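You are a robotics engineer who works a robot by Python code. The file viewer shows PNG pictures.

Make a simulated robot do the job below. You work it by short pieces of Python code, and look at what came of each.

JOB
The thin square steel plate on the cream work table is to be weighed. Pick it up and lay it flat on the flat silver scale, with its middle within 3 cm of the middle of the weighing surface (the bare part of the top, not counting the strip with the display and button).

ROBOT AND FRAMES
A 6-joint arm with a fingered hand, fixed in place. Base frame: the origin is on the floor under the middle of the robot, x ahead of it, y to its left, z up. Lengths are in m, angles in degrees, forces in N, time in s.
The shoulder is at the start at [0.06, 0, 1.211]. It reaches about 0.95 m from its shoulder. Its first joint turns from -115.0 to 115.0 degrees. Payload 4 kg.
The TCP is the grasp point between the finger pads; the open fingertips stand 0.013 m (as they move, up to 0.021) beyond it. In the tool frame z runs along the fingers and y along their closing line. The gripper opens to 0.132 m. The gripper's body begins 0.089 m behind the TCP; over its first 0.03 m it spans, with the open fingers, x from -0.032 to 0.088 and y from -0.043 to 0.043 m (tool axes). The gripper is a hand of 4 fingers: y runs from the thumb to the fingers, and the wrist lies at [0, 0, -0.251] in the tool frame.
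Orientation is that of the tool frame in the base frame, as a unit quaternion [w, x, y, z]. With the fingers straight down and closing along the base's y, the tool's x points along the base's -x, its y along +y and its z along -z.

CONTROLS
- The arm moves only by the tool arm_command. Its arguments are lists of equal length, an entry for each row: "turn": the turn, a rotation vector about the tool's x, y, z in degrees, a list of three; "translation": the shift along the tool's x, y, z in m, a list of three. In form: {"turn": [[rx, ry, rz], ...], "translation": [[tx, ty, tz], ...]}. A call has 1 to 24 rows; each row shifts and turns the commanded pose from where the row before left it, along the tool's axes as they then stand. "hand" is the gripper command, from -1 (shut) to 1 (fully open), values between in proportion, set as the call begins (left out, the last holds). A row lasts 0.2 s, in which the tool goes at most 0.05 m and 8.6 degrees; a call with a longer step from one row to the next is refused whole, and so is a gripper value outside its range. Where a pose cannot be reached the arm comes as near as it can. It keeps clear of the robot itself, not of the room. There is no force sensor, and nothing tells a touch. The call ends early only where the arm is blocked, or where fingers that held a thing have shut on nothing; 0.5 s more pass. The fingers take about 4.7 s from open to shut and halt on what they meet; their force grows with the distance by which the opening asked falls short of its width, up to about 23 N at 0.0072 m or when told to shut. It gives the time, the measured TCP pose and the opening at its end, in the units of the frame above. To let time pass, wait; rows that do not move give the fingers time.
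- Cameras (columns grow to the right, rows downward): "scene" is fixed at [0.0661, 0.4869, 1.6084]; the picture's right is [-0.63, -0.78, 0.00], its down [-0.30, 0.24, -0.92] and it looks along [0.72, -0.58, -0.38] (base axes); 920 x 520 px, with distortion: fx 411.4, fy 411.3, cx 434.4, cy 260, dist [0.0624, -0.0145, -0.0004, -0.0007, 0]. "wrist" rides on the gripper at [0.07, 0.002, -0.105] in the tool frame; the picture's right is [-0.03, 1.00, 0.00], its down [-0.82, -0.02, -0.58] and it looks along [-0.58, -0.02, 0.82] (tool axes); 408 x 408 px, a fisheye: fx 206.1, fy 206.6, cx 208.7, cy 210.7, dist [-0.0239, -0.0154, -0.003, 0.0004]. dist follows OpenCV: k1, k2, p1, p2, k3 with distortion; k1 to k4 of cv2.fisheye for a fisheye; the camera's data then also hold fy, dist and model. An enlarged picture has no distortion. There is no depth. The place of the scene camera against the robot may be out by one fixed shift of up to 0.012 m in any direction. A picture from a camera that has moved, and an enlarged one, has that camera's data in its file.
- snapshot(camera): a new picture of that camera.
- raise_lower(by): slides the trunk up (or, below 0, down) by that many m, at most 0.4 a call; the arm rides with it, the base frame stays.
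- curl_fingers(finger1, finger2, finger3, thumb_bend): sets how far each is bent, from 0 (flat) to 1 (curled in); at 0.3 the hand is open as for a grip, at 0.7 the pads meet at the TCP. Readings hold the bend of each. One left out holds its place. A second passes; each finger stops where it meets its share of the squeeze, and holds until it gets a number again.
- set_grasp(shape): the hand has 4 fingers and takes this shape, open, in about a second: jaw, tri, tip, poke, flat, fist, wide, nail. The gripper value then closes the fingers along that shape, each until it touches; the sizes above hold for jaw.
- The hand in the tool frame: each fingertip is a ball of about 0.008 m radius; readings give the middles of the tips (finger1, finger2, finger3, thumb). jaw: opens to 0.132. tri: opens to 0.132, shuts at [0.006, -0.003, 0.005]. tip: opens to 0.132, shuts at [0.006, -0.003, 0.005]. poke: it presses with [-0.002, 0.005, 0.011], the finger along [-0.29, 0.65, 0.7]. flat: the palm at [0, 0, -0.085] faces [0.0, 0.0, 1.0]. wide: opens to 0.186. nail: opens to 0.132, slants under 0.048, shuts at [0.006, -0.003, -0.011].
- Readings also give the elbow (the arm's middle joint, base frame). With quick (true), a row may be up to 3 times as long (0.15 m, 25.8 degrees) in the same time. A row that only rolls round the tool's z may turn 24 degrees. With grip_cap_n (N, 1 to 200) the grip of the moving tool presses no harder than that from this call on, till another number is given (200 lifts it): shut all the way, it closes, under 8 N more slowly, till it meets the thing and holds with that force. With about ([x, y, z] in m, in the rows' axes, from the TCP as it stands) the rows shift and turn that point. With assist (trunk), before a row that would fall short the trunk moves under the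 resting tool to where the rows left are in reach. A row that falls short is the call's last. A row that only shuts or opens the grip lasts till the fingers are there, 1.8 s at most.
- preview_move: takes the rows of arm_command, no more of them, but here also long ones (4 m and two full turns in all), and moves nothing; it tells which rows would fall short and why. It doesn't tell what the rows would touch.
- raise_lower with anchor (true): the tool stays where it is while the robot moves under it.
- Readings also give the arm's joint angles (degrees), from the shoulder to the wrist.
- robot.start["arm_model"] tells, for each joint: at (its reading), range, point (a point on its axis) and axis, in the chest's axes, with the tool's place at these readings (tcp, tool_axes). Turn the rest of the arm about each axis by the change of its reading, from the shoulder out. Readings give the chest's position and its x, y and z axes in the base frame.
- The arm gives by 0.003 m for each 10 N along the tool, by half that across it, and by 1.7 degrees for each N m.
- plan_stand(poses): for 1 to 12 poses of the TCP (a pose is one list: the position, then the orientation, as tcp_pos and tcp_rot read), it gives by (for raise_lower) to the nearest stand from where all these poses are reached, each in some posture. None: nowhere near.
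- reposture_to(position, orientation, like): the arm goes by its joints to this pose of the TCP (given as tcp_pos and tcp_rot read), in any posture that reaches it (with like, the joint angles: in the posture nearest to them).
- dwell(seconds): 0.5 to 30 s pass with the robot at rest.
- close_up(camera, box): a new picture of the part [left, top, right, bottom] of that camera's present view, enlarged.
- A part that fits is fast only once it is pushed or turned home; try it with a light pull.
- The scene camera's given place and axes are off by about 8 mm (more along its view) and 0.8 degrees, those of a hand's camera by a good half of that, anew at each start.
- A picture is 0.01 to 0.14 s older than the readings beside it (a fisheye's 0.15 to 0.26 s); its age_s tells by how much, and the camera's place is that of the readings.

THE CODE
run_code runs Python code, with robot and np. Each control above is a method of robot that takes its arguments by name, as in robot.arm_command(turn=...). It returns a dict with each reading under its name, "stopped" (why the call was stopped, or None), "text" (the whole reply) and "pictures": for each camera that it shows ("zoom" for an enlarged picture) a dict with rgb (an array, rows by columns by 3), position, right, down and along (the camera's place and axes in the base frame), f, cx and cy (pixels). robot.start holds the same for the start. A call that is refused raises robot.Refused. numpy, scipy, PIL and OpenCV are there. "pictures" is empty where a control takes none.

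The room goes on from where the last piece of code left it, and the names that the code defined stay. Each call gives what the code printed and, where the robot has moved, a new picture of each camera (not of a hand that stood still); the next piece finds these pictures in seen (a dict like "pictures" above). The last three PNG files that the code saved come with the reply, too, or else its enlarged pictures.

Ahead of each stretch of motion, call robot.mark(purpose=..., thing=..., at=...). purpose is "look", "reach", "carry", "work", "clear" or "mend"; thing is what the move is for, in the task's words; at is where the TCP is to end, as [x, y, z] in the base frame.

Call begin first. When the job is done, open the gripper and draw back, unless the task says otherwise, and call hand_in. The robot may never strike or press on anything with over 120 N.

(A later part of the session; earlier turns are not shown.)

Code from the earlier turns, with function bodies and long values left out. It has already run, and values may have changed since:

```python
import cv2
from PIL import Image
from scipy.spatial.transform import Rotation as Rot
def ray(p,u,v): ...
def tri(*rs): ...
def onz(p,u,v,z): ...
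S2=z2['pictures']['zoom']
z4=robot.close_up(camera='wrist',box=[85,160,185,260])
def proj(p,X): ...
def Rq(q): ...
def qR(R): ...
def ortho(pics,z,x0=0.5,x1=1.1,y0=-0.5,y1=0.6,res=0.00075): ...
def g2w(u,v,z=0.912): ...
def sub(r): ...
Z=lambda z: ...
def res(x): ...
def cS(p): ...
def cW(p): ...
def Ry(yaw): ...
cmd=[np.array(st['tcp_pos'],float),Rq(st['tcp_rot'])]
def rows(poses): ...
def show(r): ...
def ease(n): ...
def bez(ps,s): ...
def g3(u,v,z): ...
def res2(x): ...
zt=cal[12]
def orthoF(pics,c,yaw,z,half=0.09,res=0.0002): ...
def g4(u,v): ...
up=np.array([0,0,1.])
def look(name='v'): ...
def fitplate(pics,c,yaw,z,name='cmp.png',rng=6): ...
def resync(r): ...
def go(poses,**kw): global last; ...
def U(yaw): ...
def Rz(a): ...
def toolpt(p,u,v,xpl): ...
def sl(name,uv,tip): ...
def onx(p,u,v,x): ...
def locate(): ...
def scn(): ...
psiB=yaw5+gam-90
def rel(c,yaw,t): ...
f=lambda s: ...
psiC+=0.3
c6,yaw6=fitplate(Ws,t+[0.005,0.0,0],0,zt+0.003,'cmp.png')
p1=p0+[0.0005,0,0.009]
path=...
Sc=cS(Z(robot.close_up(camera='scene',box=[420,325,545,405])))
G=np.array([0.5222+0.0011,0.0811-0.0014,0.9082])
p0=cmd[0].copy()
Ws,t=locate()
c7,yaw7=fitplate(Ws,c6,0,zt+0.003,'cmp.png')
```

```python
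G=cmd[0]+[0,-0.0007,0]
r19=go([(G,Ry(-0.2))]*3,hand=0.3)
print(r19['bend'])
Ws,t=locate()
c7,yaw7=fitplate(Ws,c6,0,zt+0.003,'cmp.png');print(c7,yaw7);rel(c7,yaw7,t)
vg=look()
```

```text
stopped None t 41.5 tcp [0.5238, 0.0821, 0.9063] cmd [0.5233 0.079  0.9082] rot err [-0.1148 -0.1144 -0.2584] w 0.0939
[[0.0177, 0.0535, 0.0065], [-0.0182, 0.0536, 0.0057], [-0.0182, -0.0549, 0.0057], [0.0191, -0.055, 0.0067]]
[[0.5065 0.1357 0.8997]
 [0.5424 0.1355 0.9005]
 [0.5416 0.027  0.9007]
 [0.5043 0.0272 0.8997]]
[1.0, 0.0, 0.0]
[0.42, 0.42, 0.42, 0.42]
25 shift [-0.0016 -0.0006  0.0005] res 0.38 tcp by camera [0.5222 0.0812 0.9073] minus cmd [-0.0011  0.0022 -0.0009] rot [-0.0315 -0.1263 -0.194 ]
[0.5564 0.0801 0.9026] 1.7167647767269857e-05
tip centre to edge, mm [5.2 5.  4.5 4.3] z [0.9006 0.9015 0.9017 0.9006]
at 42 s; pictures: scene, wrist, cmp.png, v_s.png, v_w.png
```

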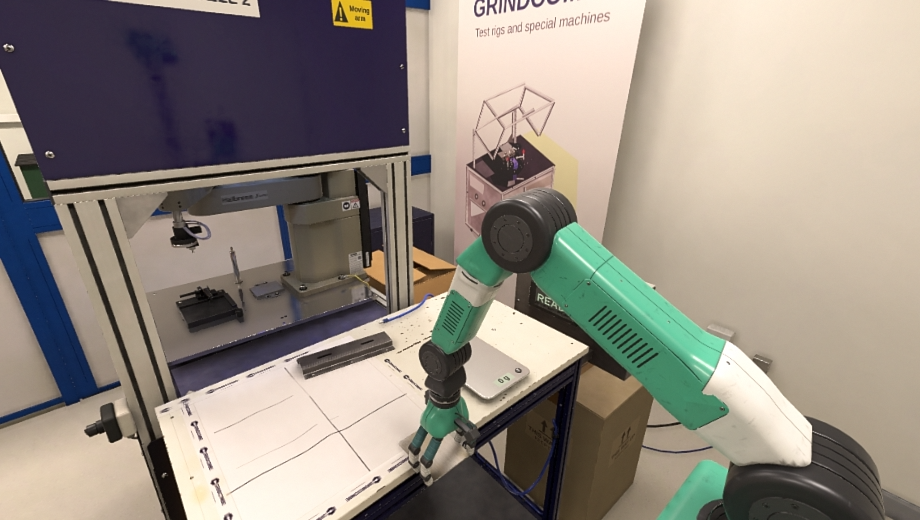

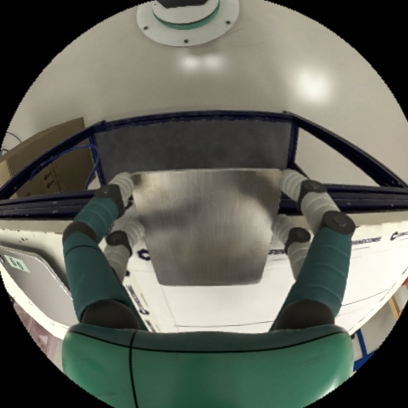

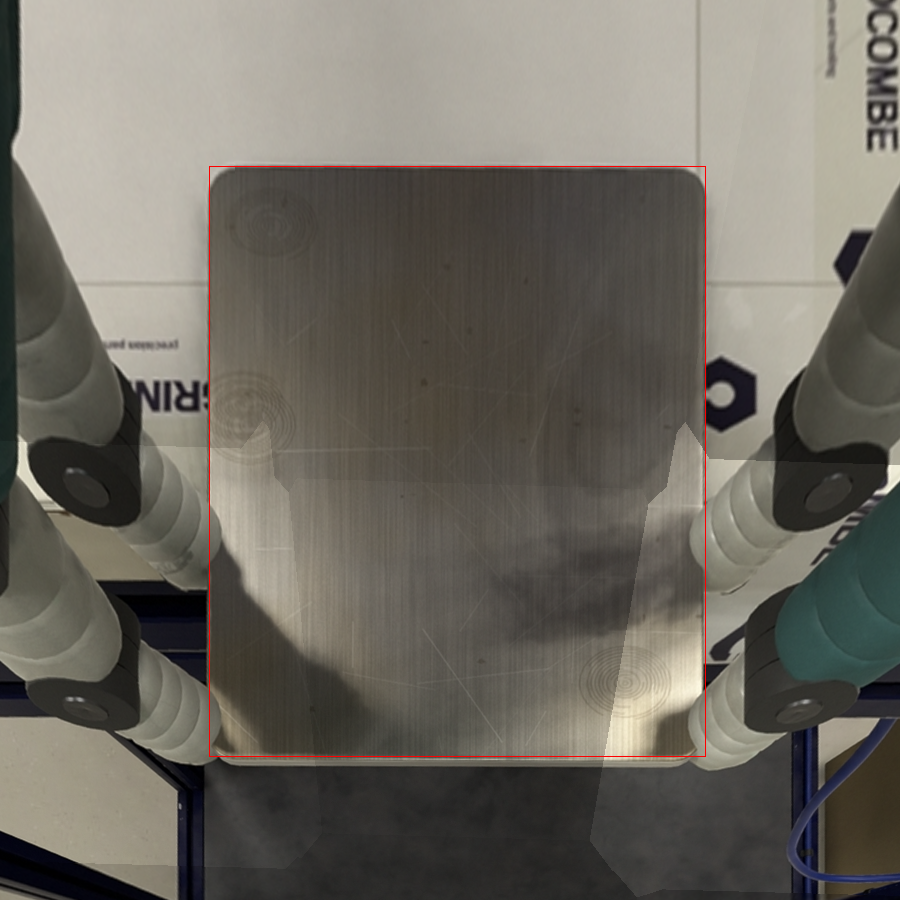

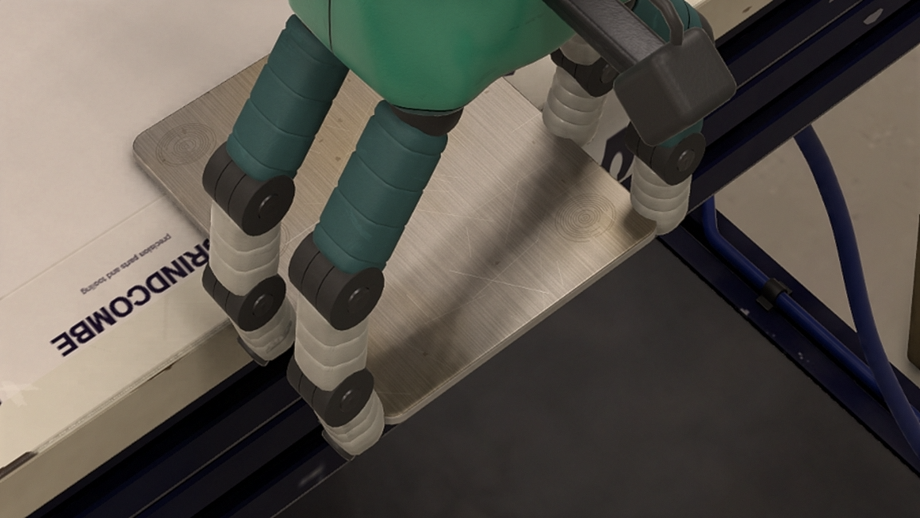

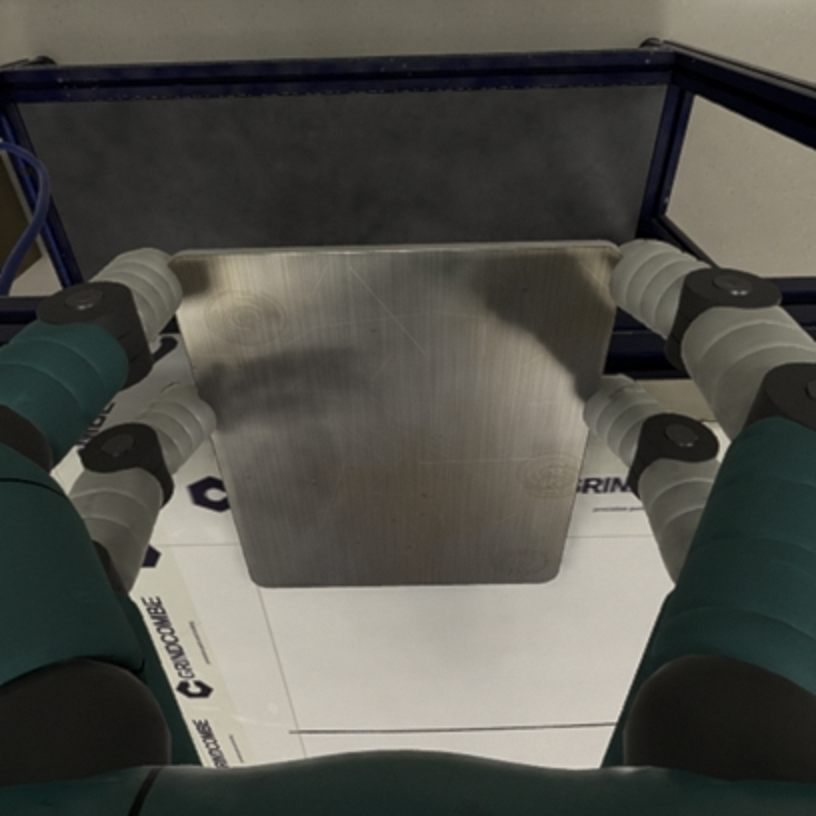

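```python
ims=[]
Sc0=[cS(S2)];Wc0=[cW(Z(z4))]
for zz in np.arange(0.915,0.9241,0.001):
    A_=cv2.cvtColor(ortho(Sc0,zz,0.578,0.608,-0.182,-0.145,0.0002),cv2.COLOR_RGB2GRAY).astype(float);B_=cv2.cvtColor(ortho(Wc0,zz,0.578,0.608,-0.182,-0.145,0.0002),cv2.COLOR_RGB2GRAY).astype(float)
    print(round(zz,3),np.corrcoef(A_.ravel(),B_.ravel())[0,1].round(3),end='; ')
print()
robot.mark(purpose='carry',thing='thin square steel plate',at=[0.666,-0.178,0.935])
p0=cmd[0].copy()
r20=go([(p0+d,Ry(-0.2)) for d in np.array([[0,0,0.002],[0,0,0.007],[0.0003,0,0.013],[0.002,0,0.018],[0.004,-0.001,0.021]])])
vl=look()
Image.fromarray(np.dstack([cv2.cvtColor(vg[1]['rgb'],cv2.COLOR_RGB2GRAY)]+[cv2.cvtColor(vl[1]['rgb'],cv2.COLOR_RGB2GRAY)]*2)).resize((816,816),Image.BICUBIC).save('diff.png')
```

```text
0.915 0.326; 0.916 0.377; 0.917 0.423; 0.918 0.455; 0.919 0.456; 0.92 0.418; 0.921 0.358; 0.922 0.301; 0.923 0.264; 0.924 0.231; 
stopped None t 42.9 tcp [0.5276, 0.0807, 0.9281] cmd [0.5273 0.078  0.9292] rot err [ 0.1146 -0.0002 -0.1438] w 0.0935
[[0.0177, 0.0535, 0.0065], [-0.0182, 0.0536, 0.0057], [-0.0182, -0.0549, 0.0057], [0.0191, -0.055, 0.0067]]
[[0.5102 0.1343 0.9217]
 [0.5461 0.1342 0.9225]
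 [0.5455 0.0257 0.9223]
 [0.5082 0.0258 0.9213]]
[1.0, 0.0, -0.0003]
at 43 s; pictures: scene, wrist, v_s.png, v_w.png, diff.png
```

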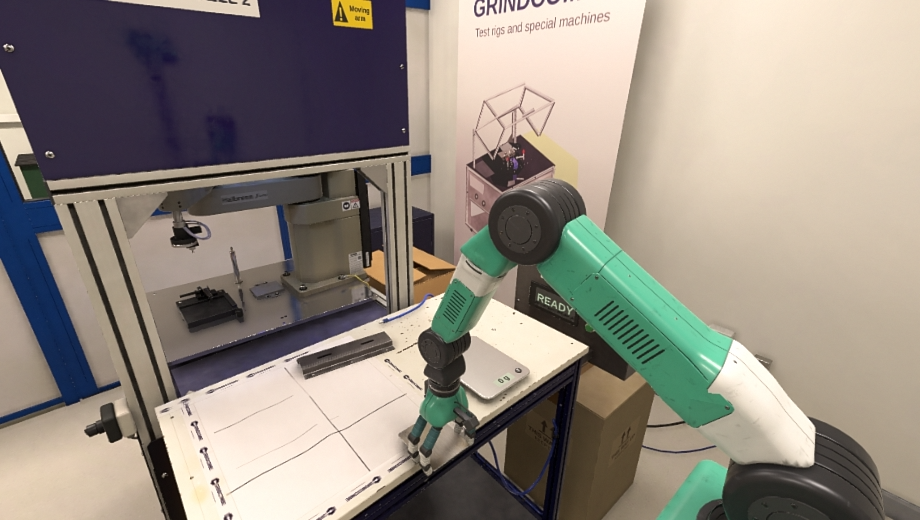

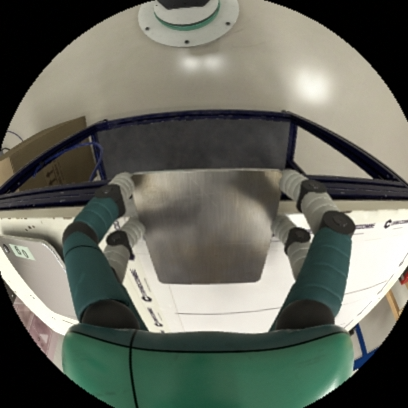

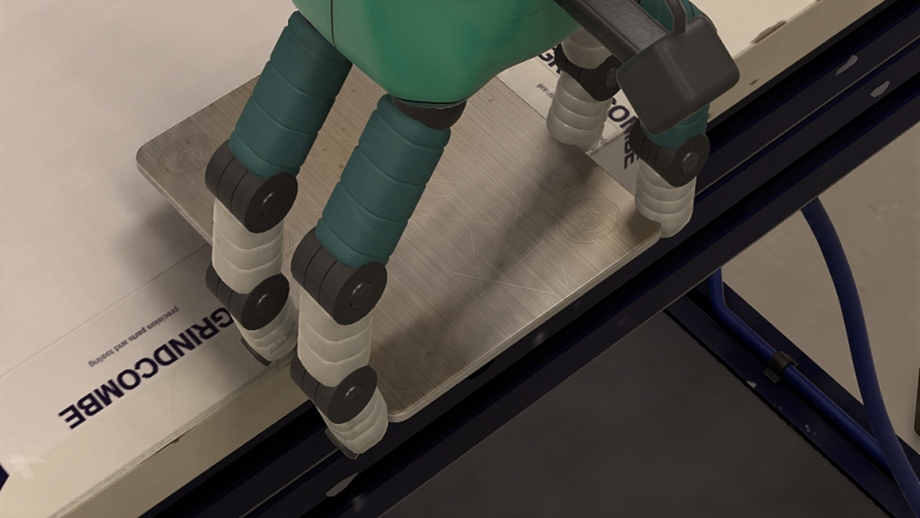

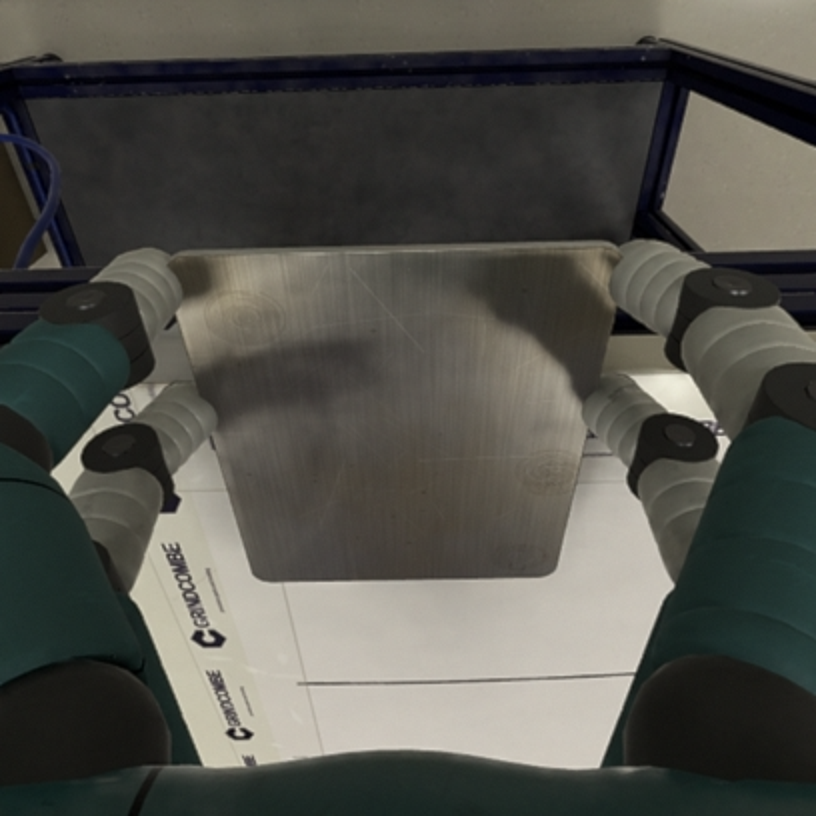

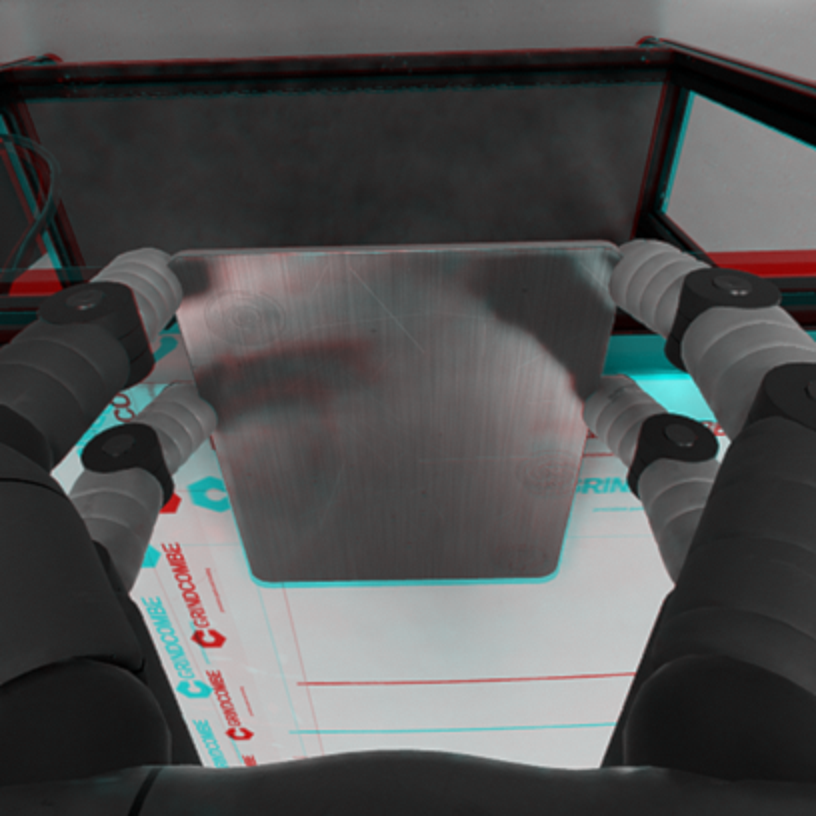

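```python
zs=0.9187
E=np.array([0.700-0.0342+0.001,-0.179+0.001-0.002,0.946])
p0=cmd[0].copy()
path=[(bez([p0,[0.60,0.07,0.965],[E[0],E[1]+0.03,0.968],E],s),Ry(-0.2)) for s in ease(14)]
print(robot.preview_move(**rows(path))['text'])
r21=go(path)
vc=look()
Image.fromarray(np.dstack([cv2.cvtColor(vg[1]['rgb'],cv2.COLOR_RGB2GRAY)]+[cv2.cvtColor(vc[1]['rgb'],cv2.COLOR_RGB2GRAY)]*2)).resize((816,816),Image.BICUBIC).save('diff.png')
```

```text
every row is in reach
fingertips at the last pose, as now bent (base frame): [[0.648, -0.124, 0.938], [0.684, -0.124, 0.938], [0.683, -0.233, 0.938], [0.646, -0.233, 0.938]]
stopped None t 46.0 tcp [0.665, -0.1777, 0.9448] cmd [ 0.6668 -0.18    0.946 ] rot err [ 0.1146 -0.0002 -0.1438] w 0.0935
[[0.0177, 0.0535, 0.0065], [-0.0182, 0.0536, 0.0057], [-0.0182, -0.0549, 0.0057], [0.0191, -0.055, 0.0067]]
[[ 0.6476 -0.1241  0.9384]
 [ 0.6835 -0.1242  0.9392]
 [ 0.6829 -0.2327  0.939 ]
 [ 0.6456 -0.2326  0.938 ]]
[1.0, 0.0, -0.0003]
at 46 s; pictures: scene, wrist, v_s.png, v_w.png, diff.png
```

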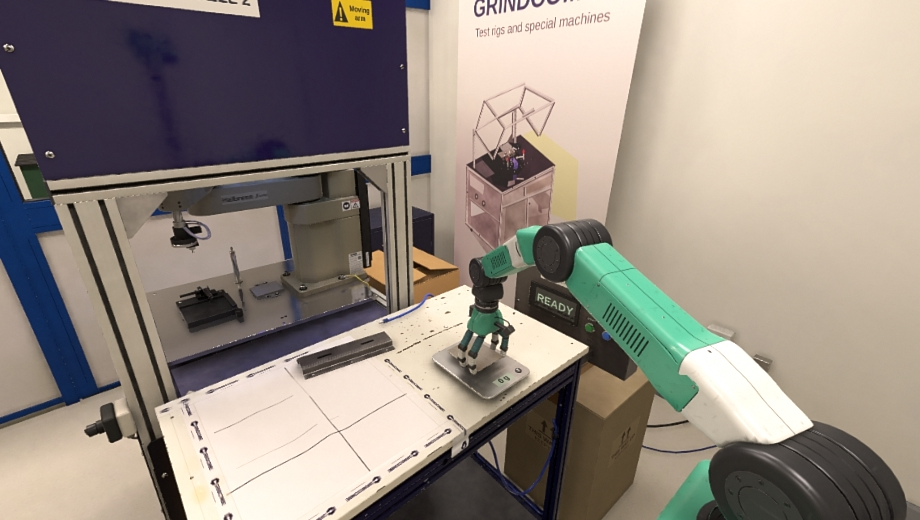

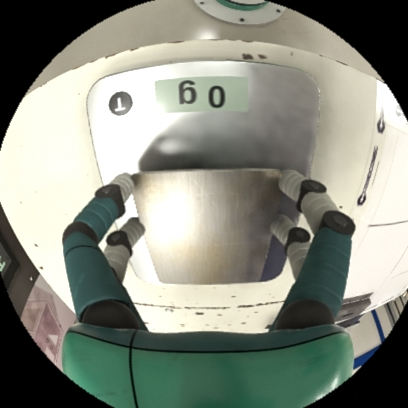

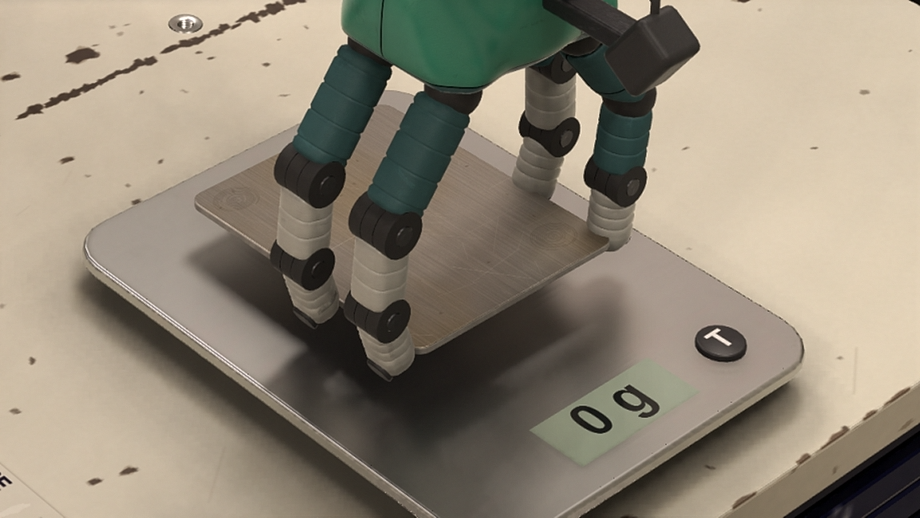

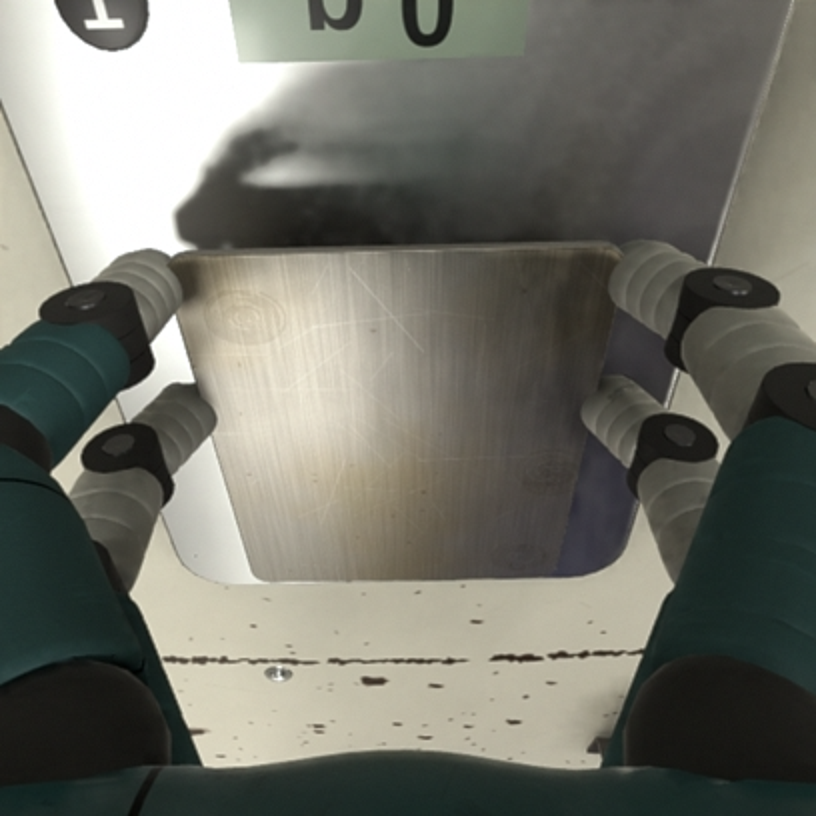

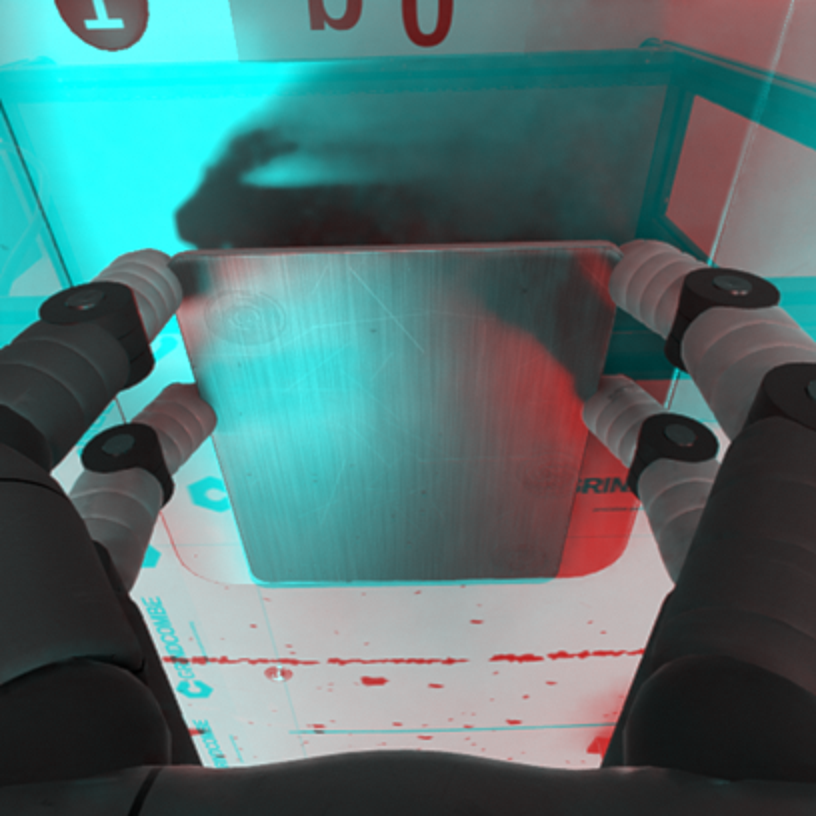

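```python
def Rt(a): return Rot.from_euler('y',a,degrees=True).as_matrix()@Ry(-0.2)
p0=cmd[0].copy();E=p0+[0.002,0,-0.0105]
r22=go([(bez([p0,E],s),Rt(4*min(1,s*1.2))) for s in (0.25,0.6,0.85,1,1)])
vd=look()
```

```text
stopped None t 47.2 tcp [0.6677, -0.1789, 0.9341] cmd [ 0.6688 -0.18    0.9355] rot err [ 0.0018 -0.1015 -0.1442] w 0.0935
[[0.0177, 0.0535, 0.0065], [-0.0182, 0.0536, 0.0057], [-0.0182, -0.0549, 0.0057], [0.0191, -0.055, 0.0067]]
[[ 0.6499 -0.1253  0.9288]
 [ 0.6858 -0.1254  0.9272]
 [ 0.6851 -0.2339  0.9272]
 [ 0.6479 -0.2338  0.9287]]
[1.0, 0.0, 0.0]
at 47 s; pictures: scene, wrist, v_s.png, v_w.png
```

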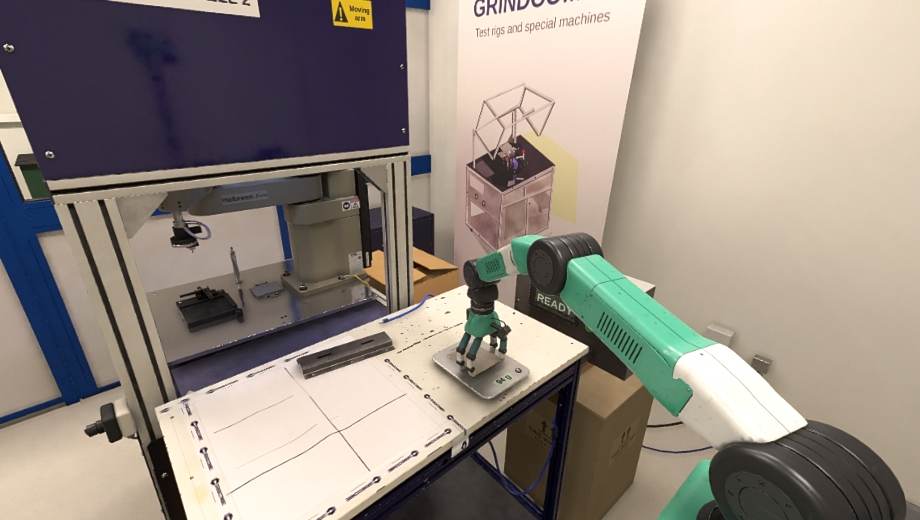

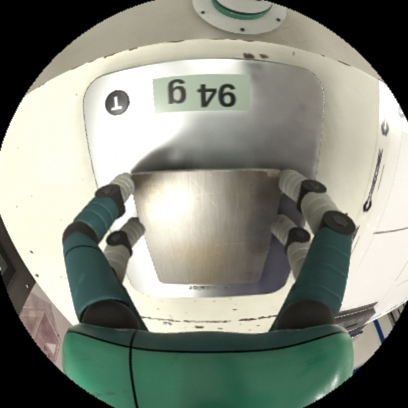

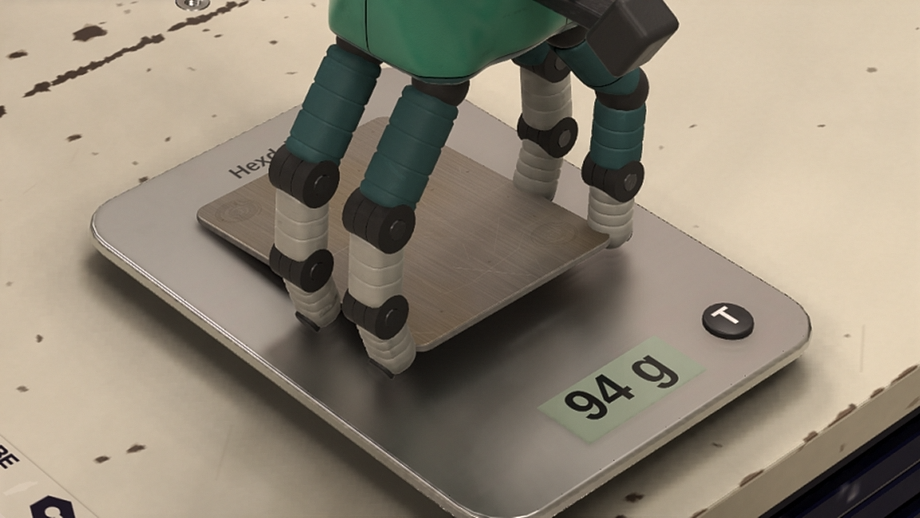

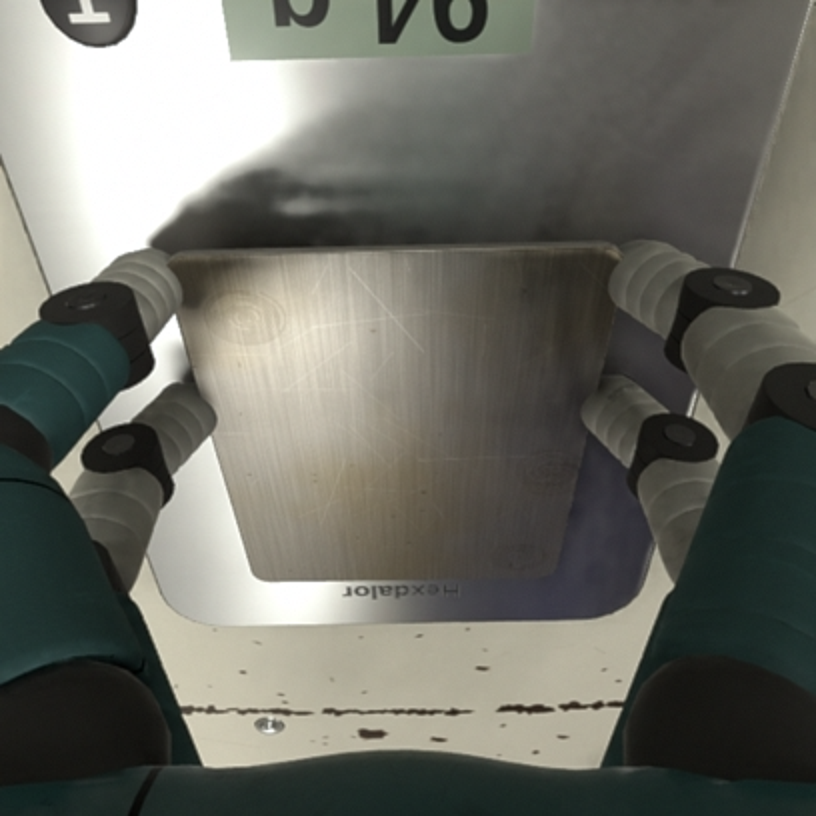

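```python
robot.mark(purpose='clear',thing='thin square steel plate',at=[0.56,-0.15,1.08])
E=cmd[0]-0.0006*up
r23=go([(E,Rt(4))]*3,hand=0.78)
vo=look()
```

```text
stopped None t 48.8 tcp [0.6669, -0.1791, 0.9333] cmd [ 0.6688 -0.18    0.9349] rot err [ 0.0018 -0.1015 -0.1442] w 0.1181
[[0.0181, 0.0674, 0.005], [-0.018, 0.0673, 0.0055], [-0.018, -0.0665, 0.0052], [0.0193, -0.0667, 0.0046]]
[[ 0.6489 -0.1116  0.9295]
 [ 0.6849 -0.1119  0.9266]
 [ 0.6841 -0.2457  0.9269]
 [ 0.6469 -0.2457  0.93  ]]
[1.0, 0.0, 0.0]
at 49 s; pictures: scene, wrist, v_s.png, v_w.png
```

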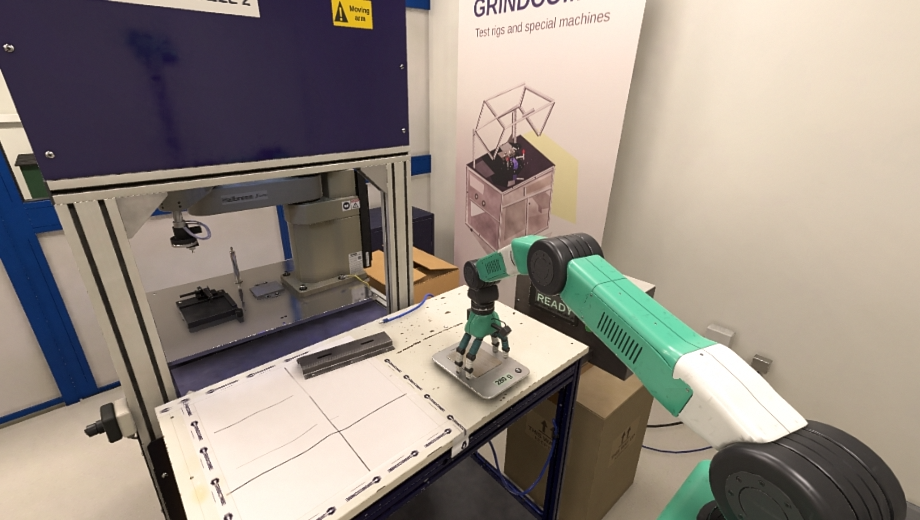

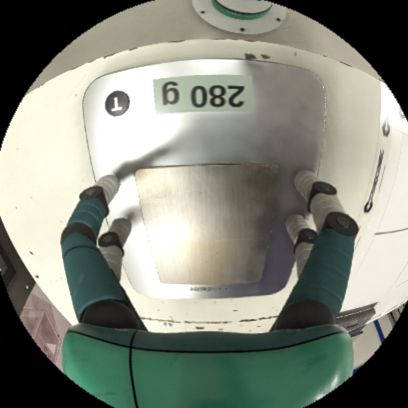

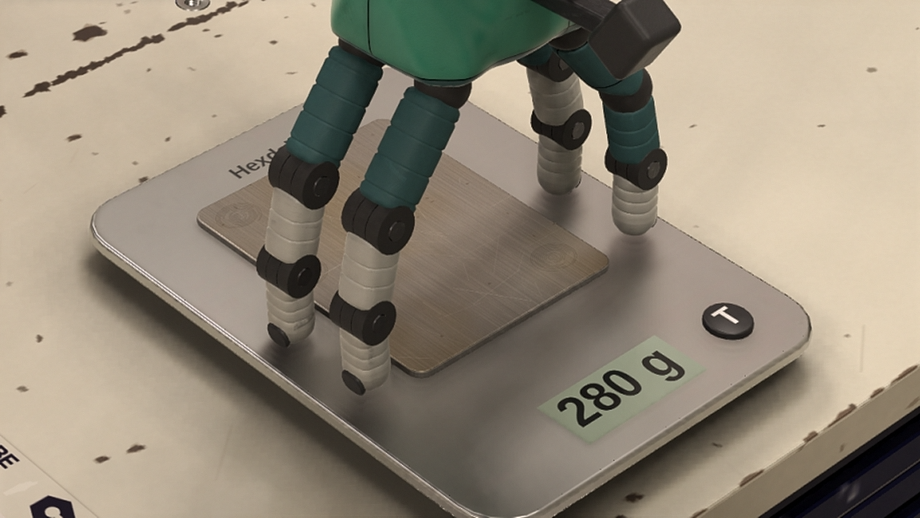

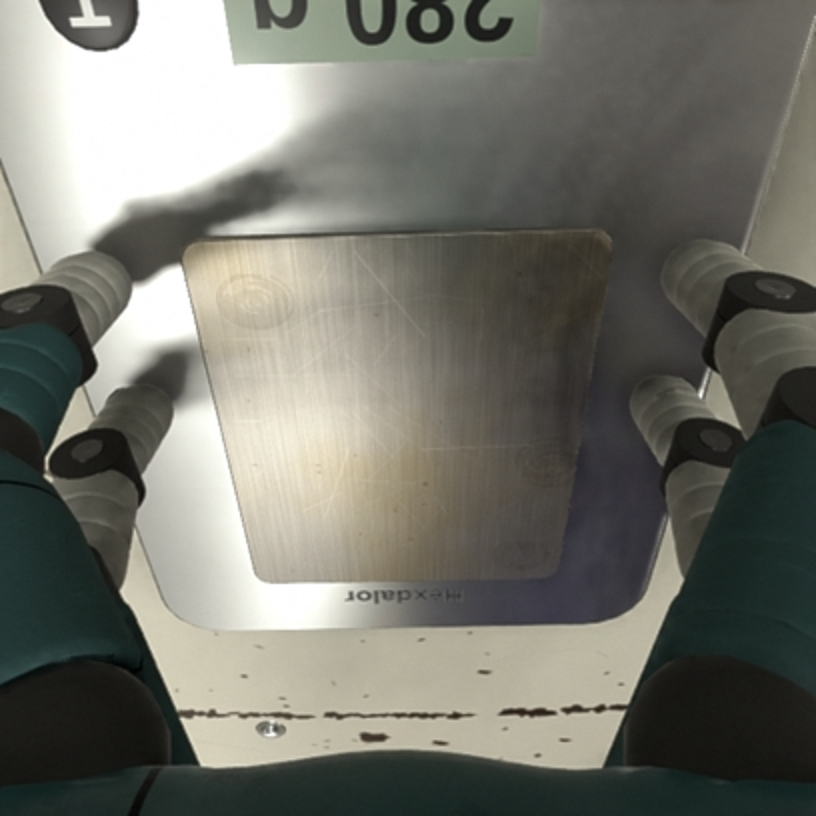

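```python
p0=cmd[0].copy();E=np.array([0.56,-0.17,1.08])
robot.mark(purpose='clear',thing='thin square steel plate',at=[float(v) for v in E])
r24=go([(bez([p0,p0+0.11*up,E],s),Rt(4*(1-s))) for s in ease(8)],hand=1.0)
Sc=cS(Z(robot.close_up(camera='scene',box=[420,325,545,405])))
Image.fromarray(ortho([Sc],0.920,0.55,0.81,-0.29,-0.07,0.00025)).save('scale.png')
```

```text
stopped None t 50.8 tcp [0.5598, -0.167, 1.0778] cmd [ 0.56 -0.17  1.08] rot err [ 0.1144 -0.1148 -0.1438] w 0.131
[[0.0177, 0.0741, 0.0049], [-0.0177, 0.0741, 0.0052], [-0.0182, -0.0738, 0.0055], [0.0197, -0.0743, 0.0053]]
[[ 0.5426 -0.0928  1.073 ]
 [ 0.578  -0.093   1.0728]
 [ 0.5776 -0.2409  1.0722]
 [ 0.5397 -0.2412  1.0723]]
[1.0, 0.0, 0.0001]
at 51 s; pictures: scene, wrist, scale.png
```

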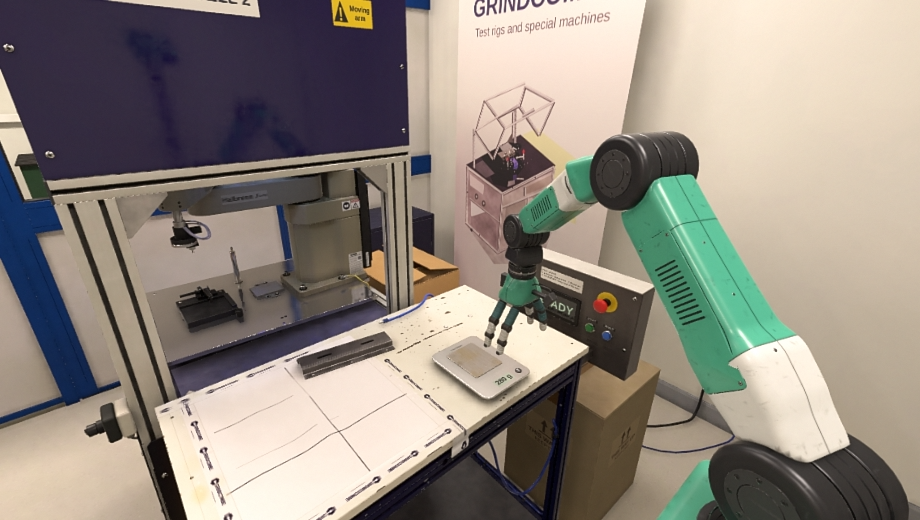

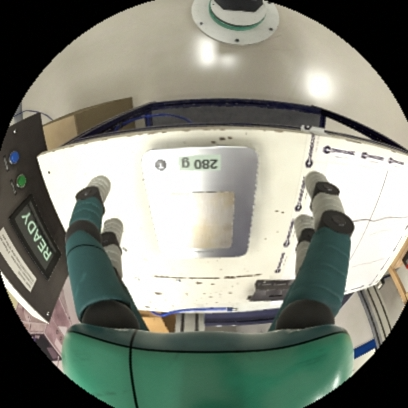

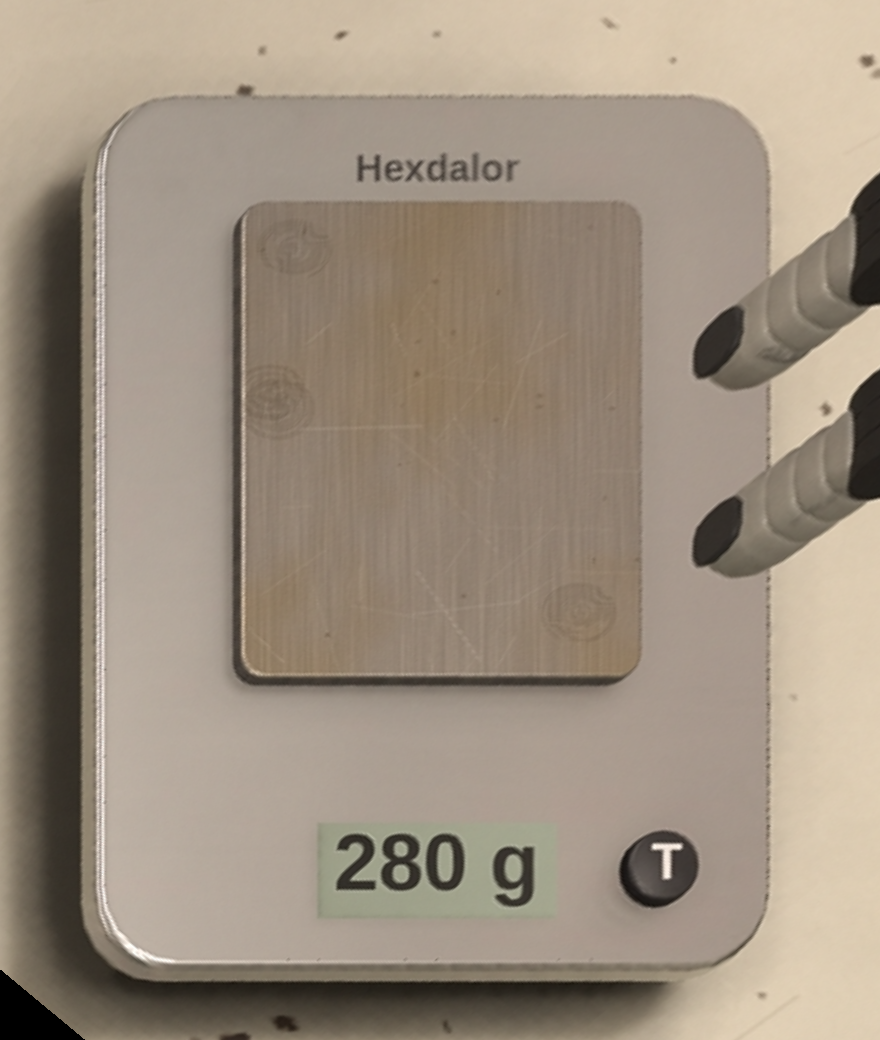

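Request:
hand_in()

```text
Handed in.
```

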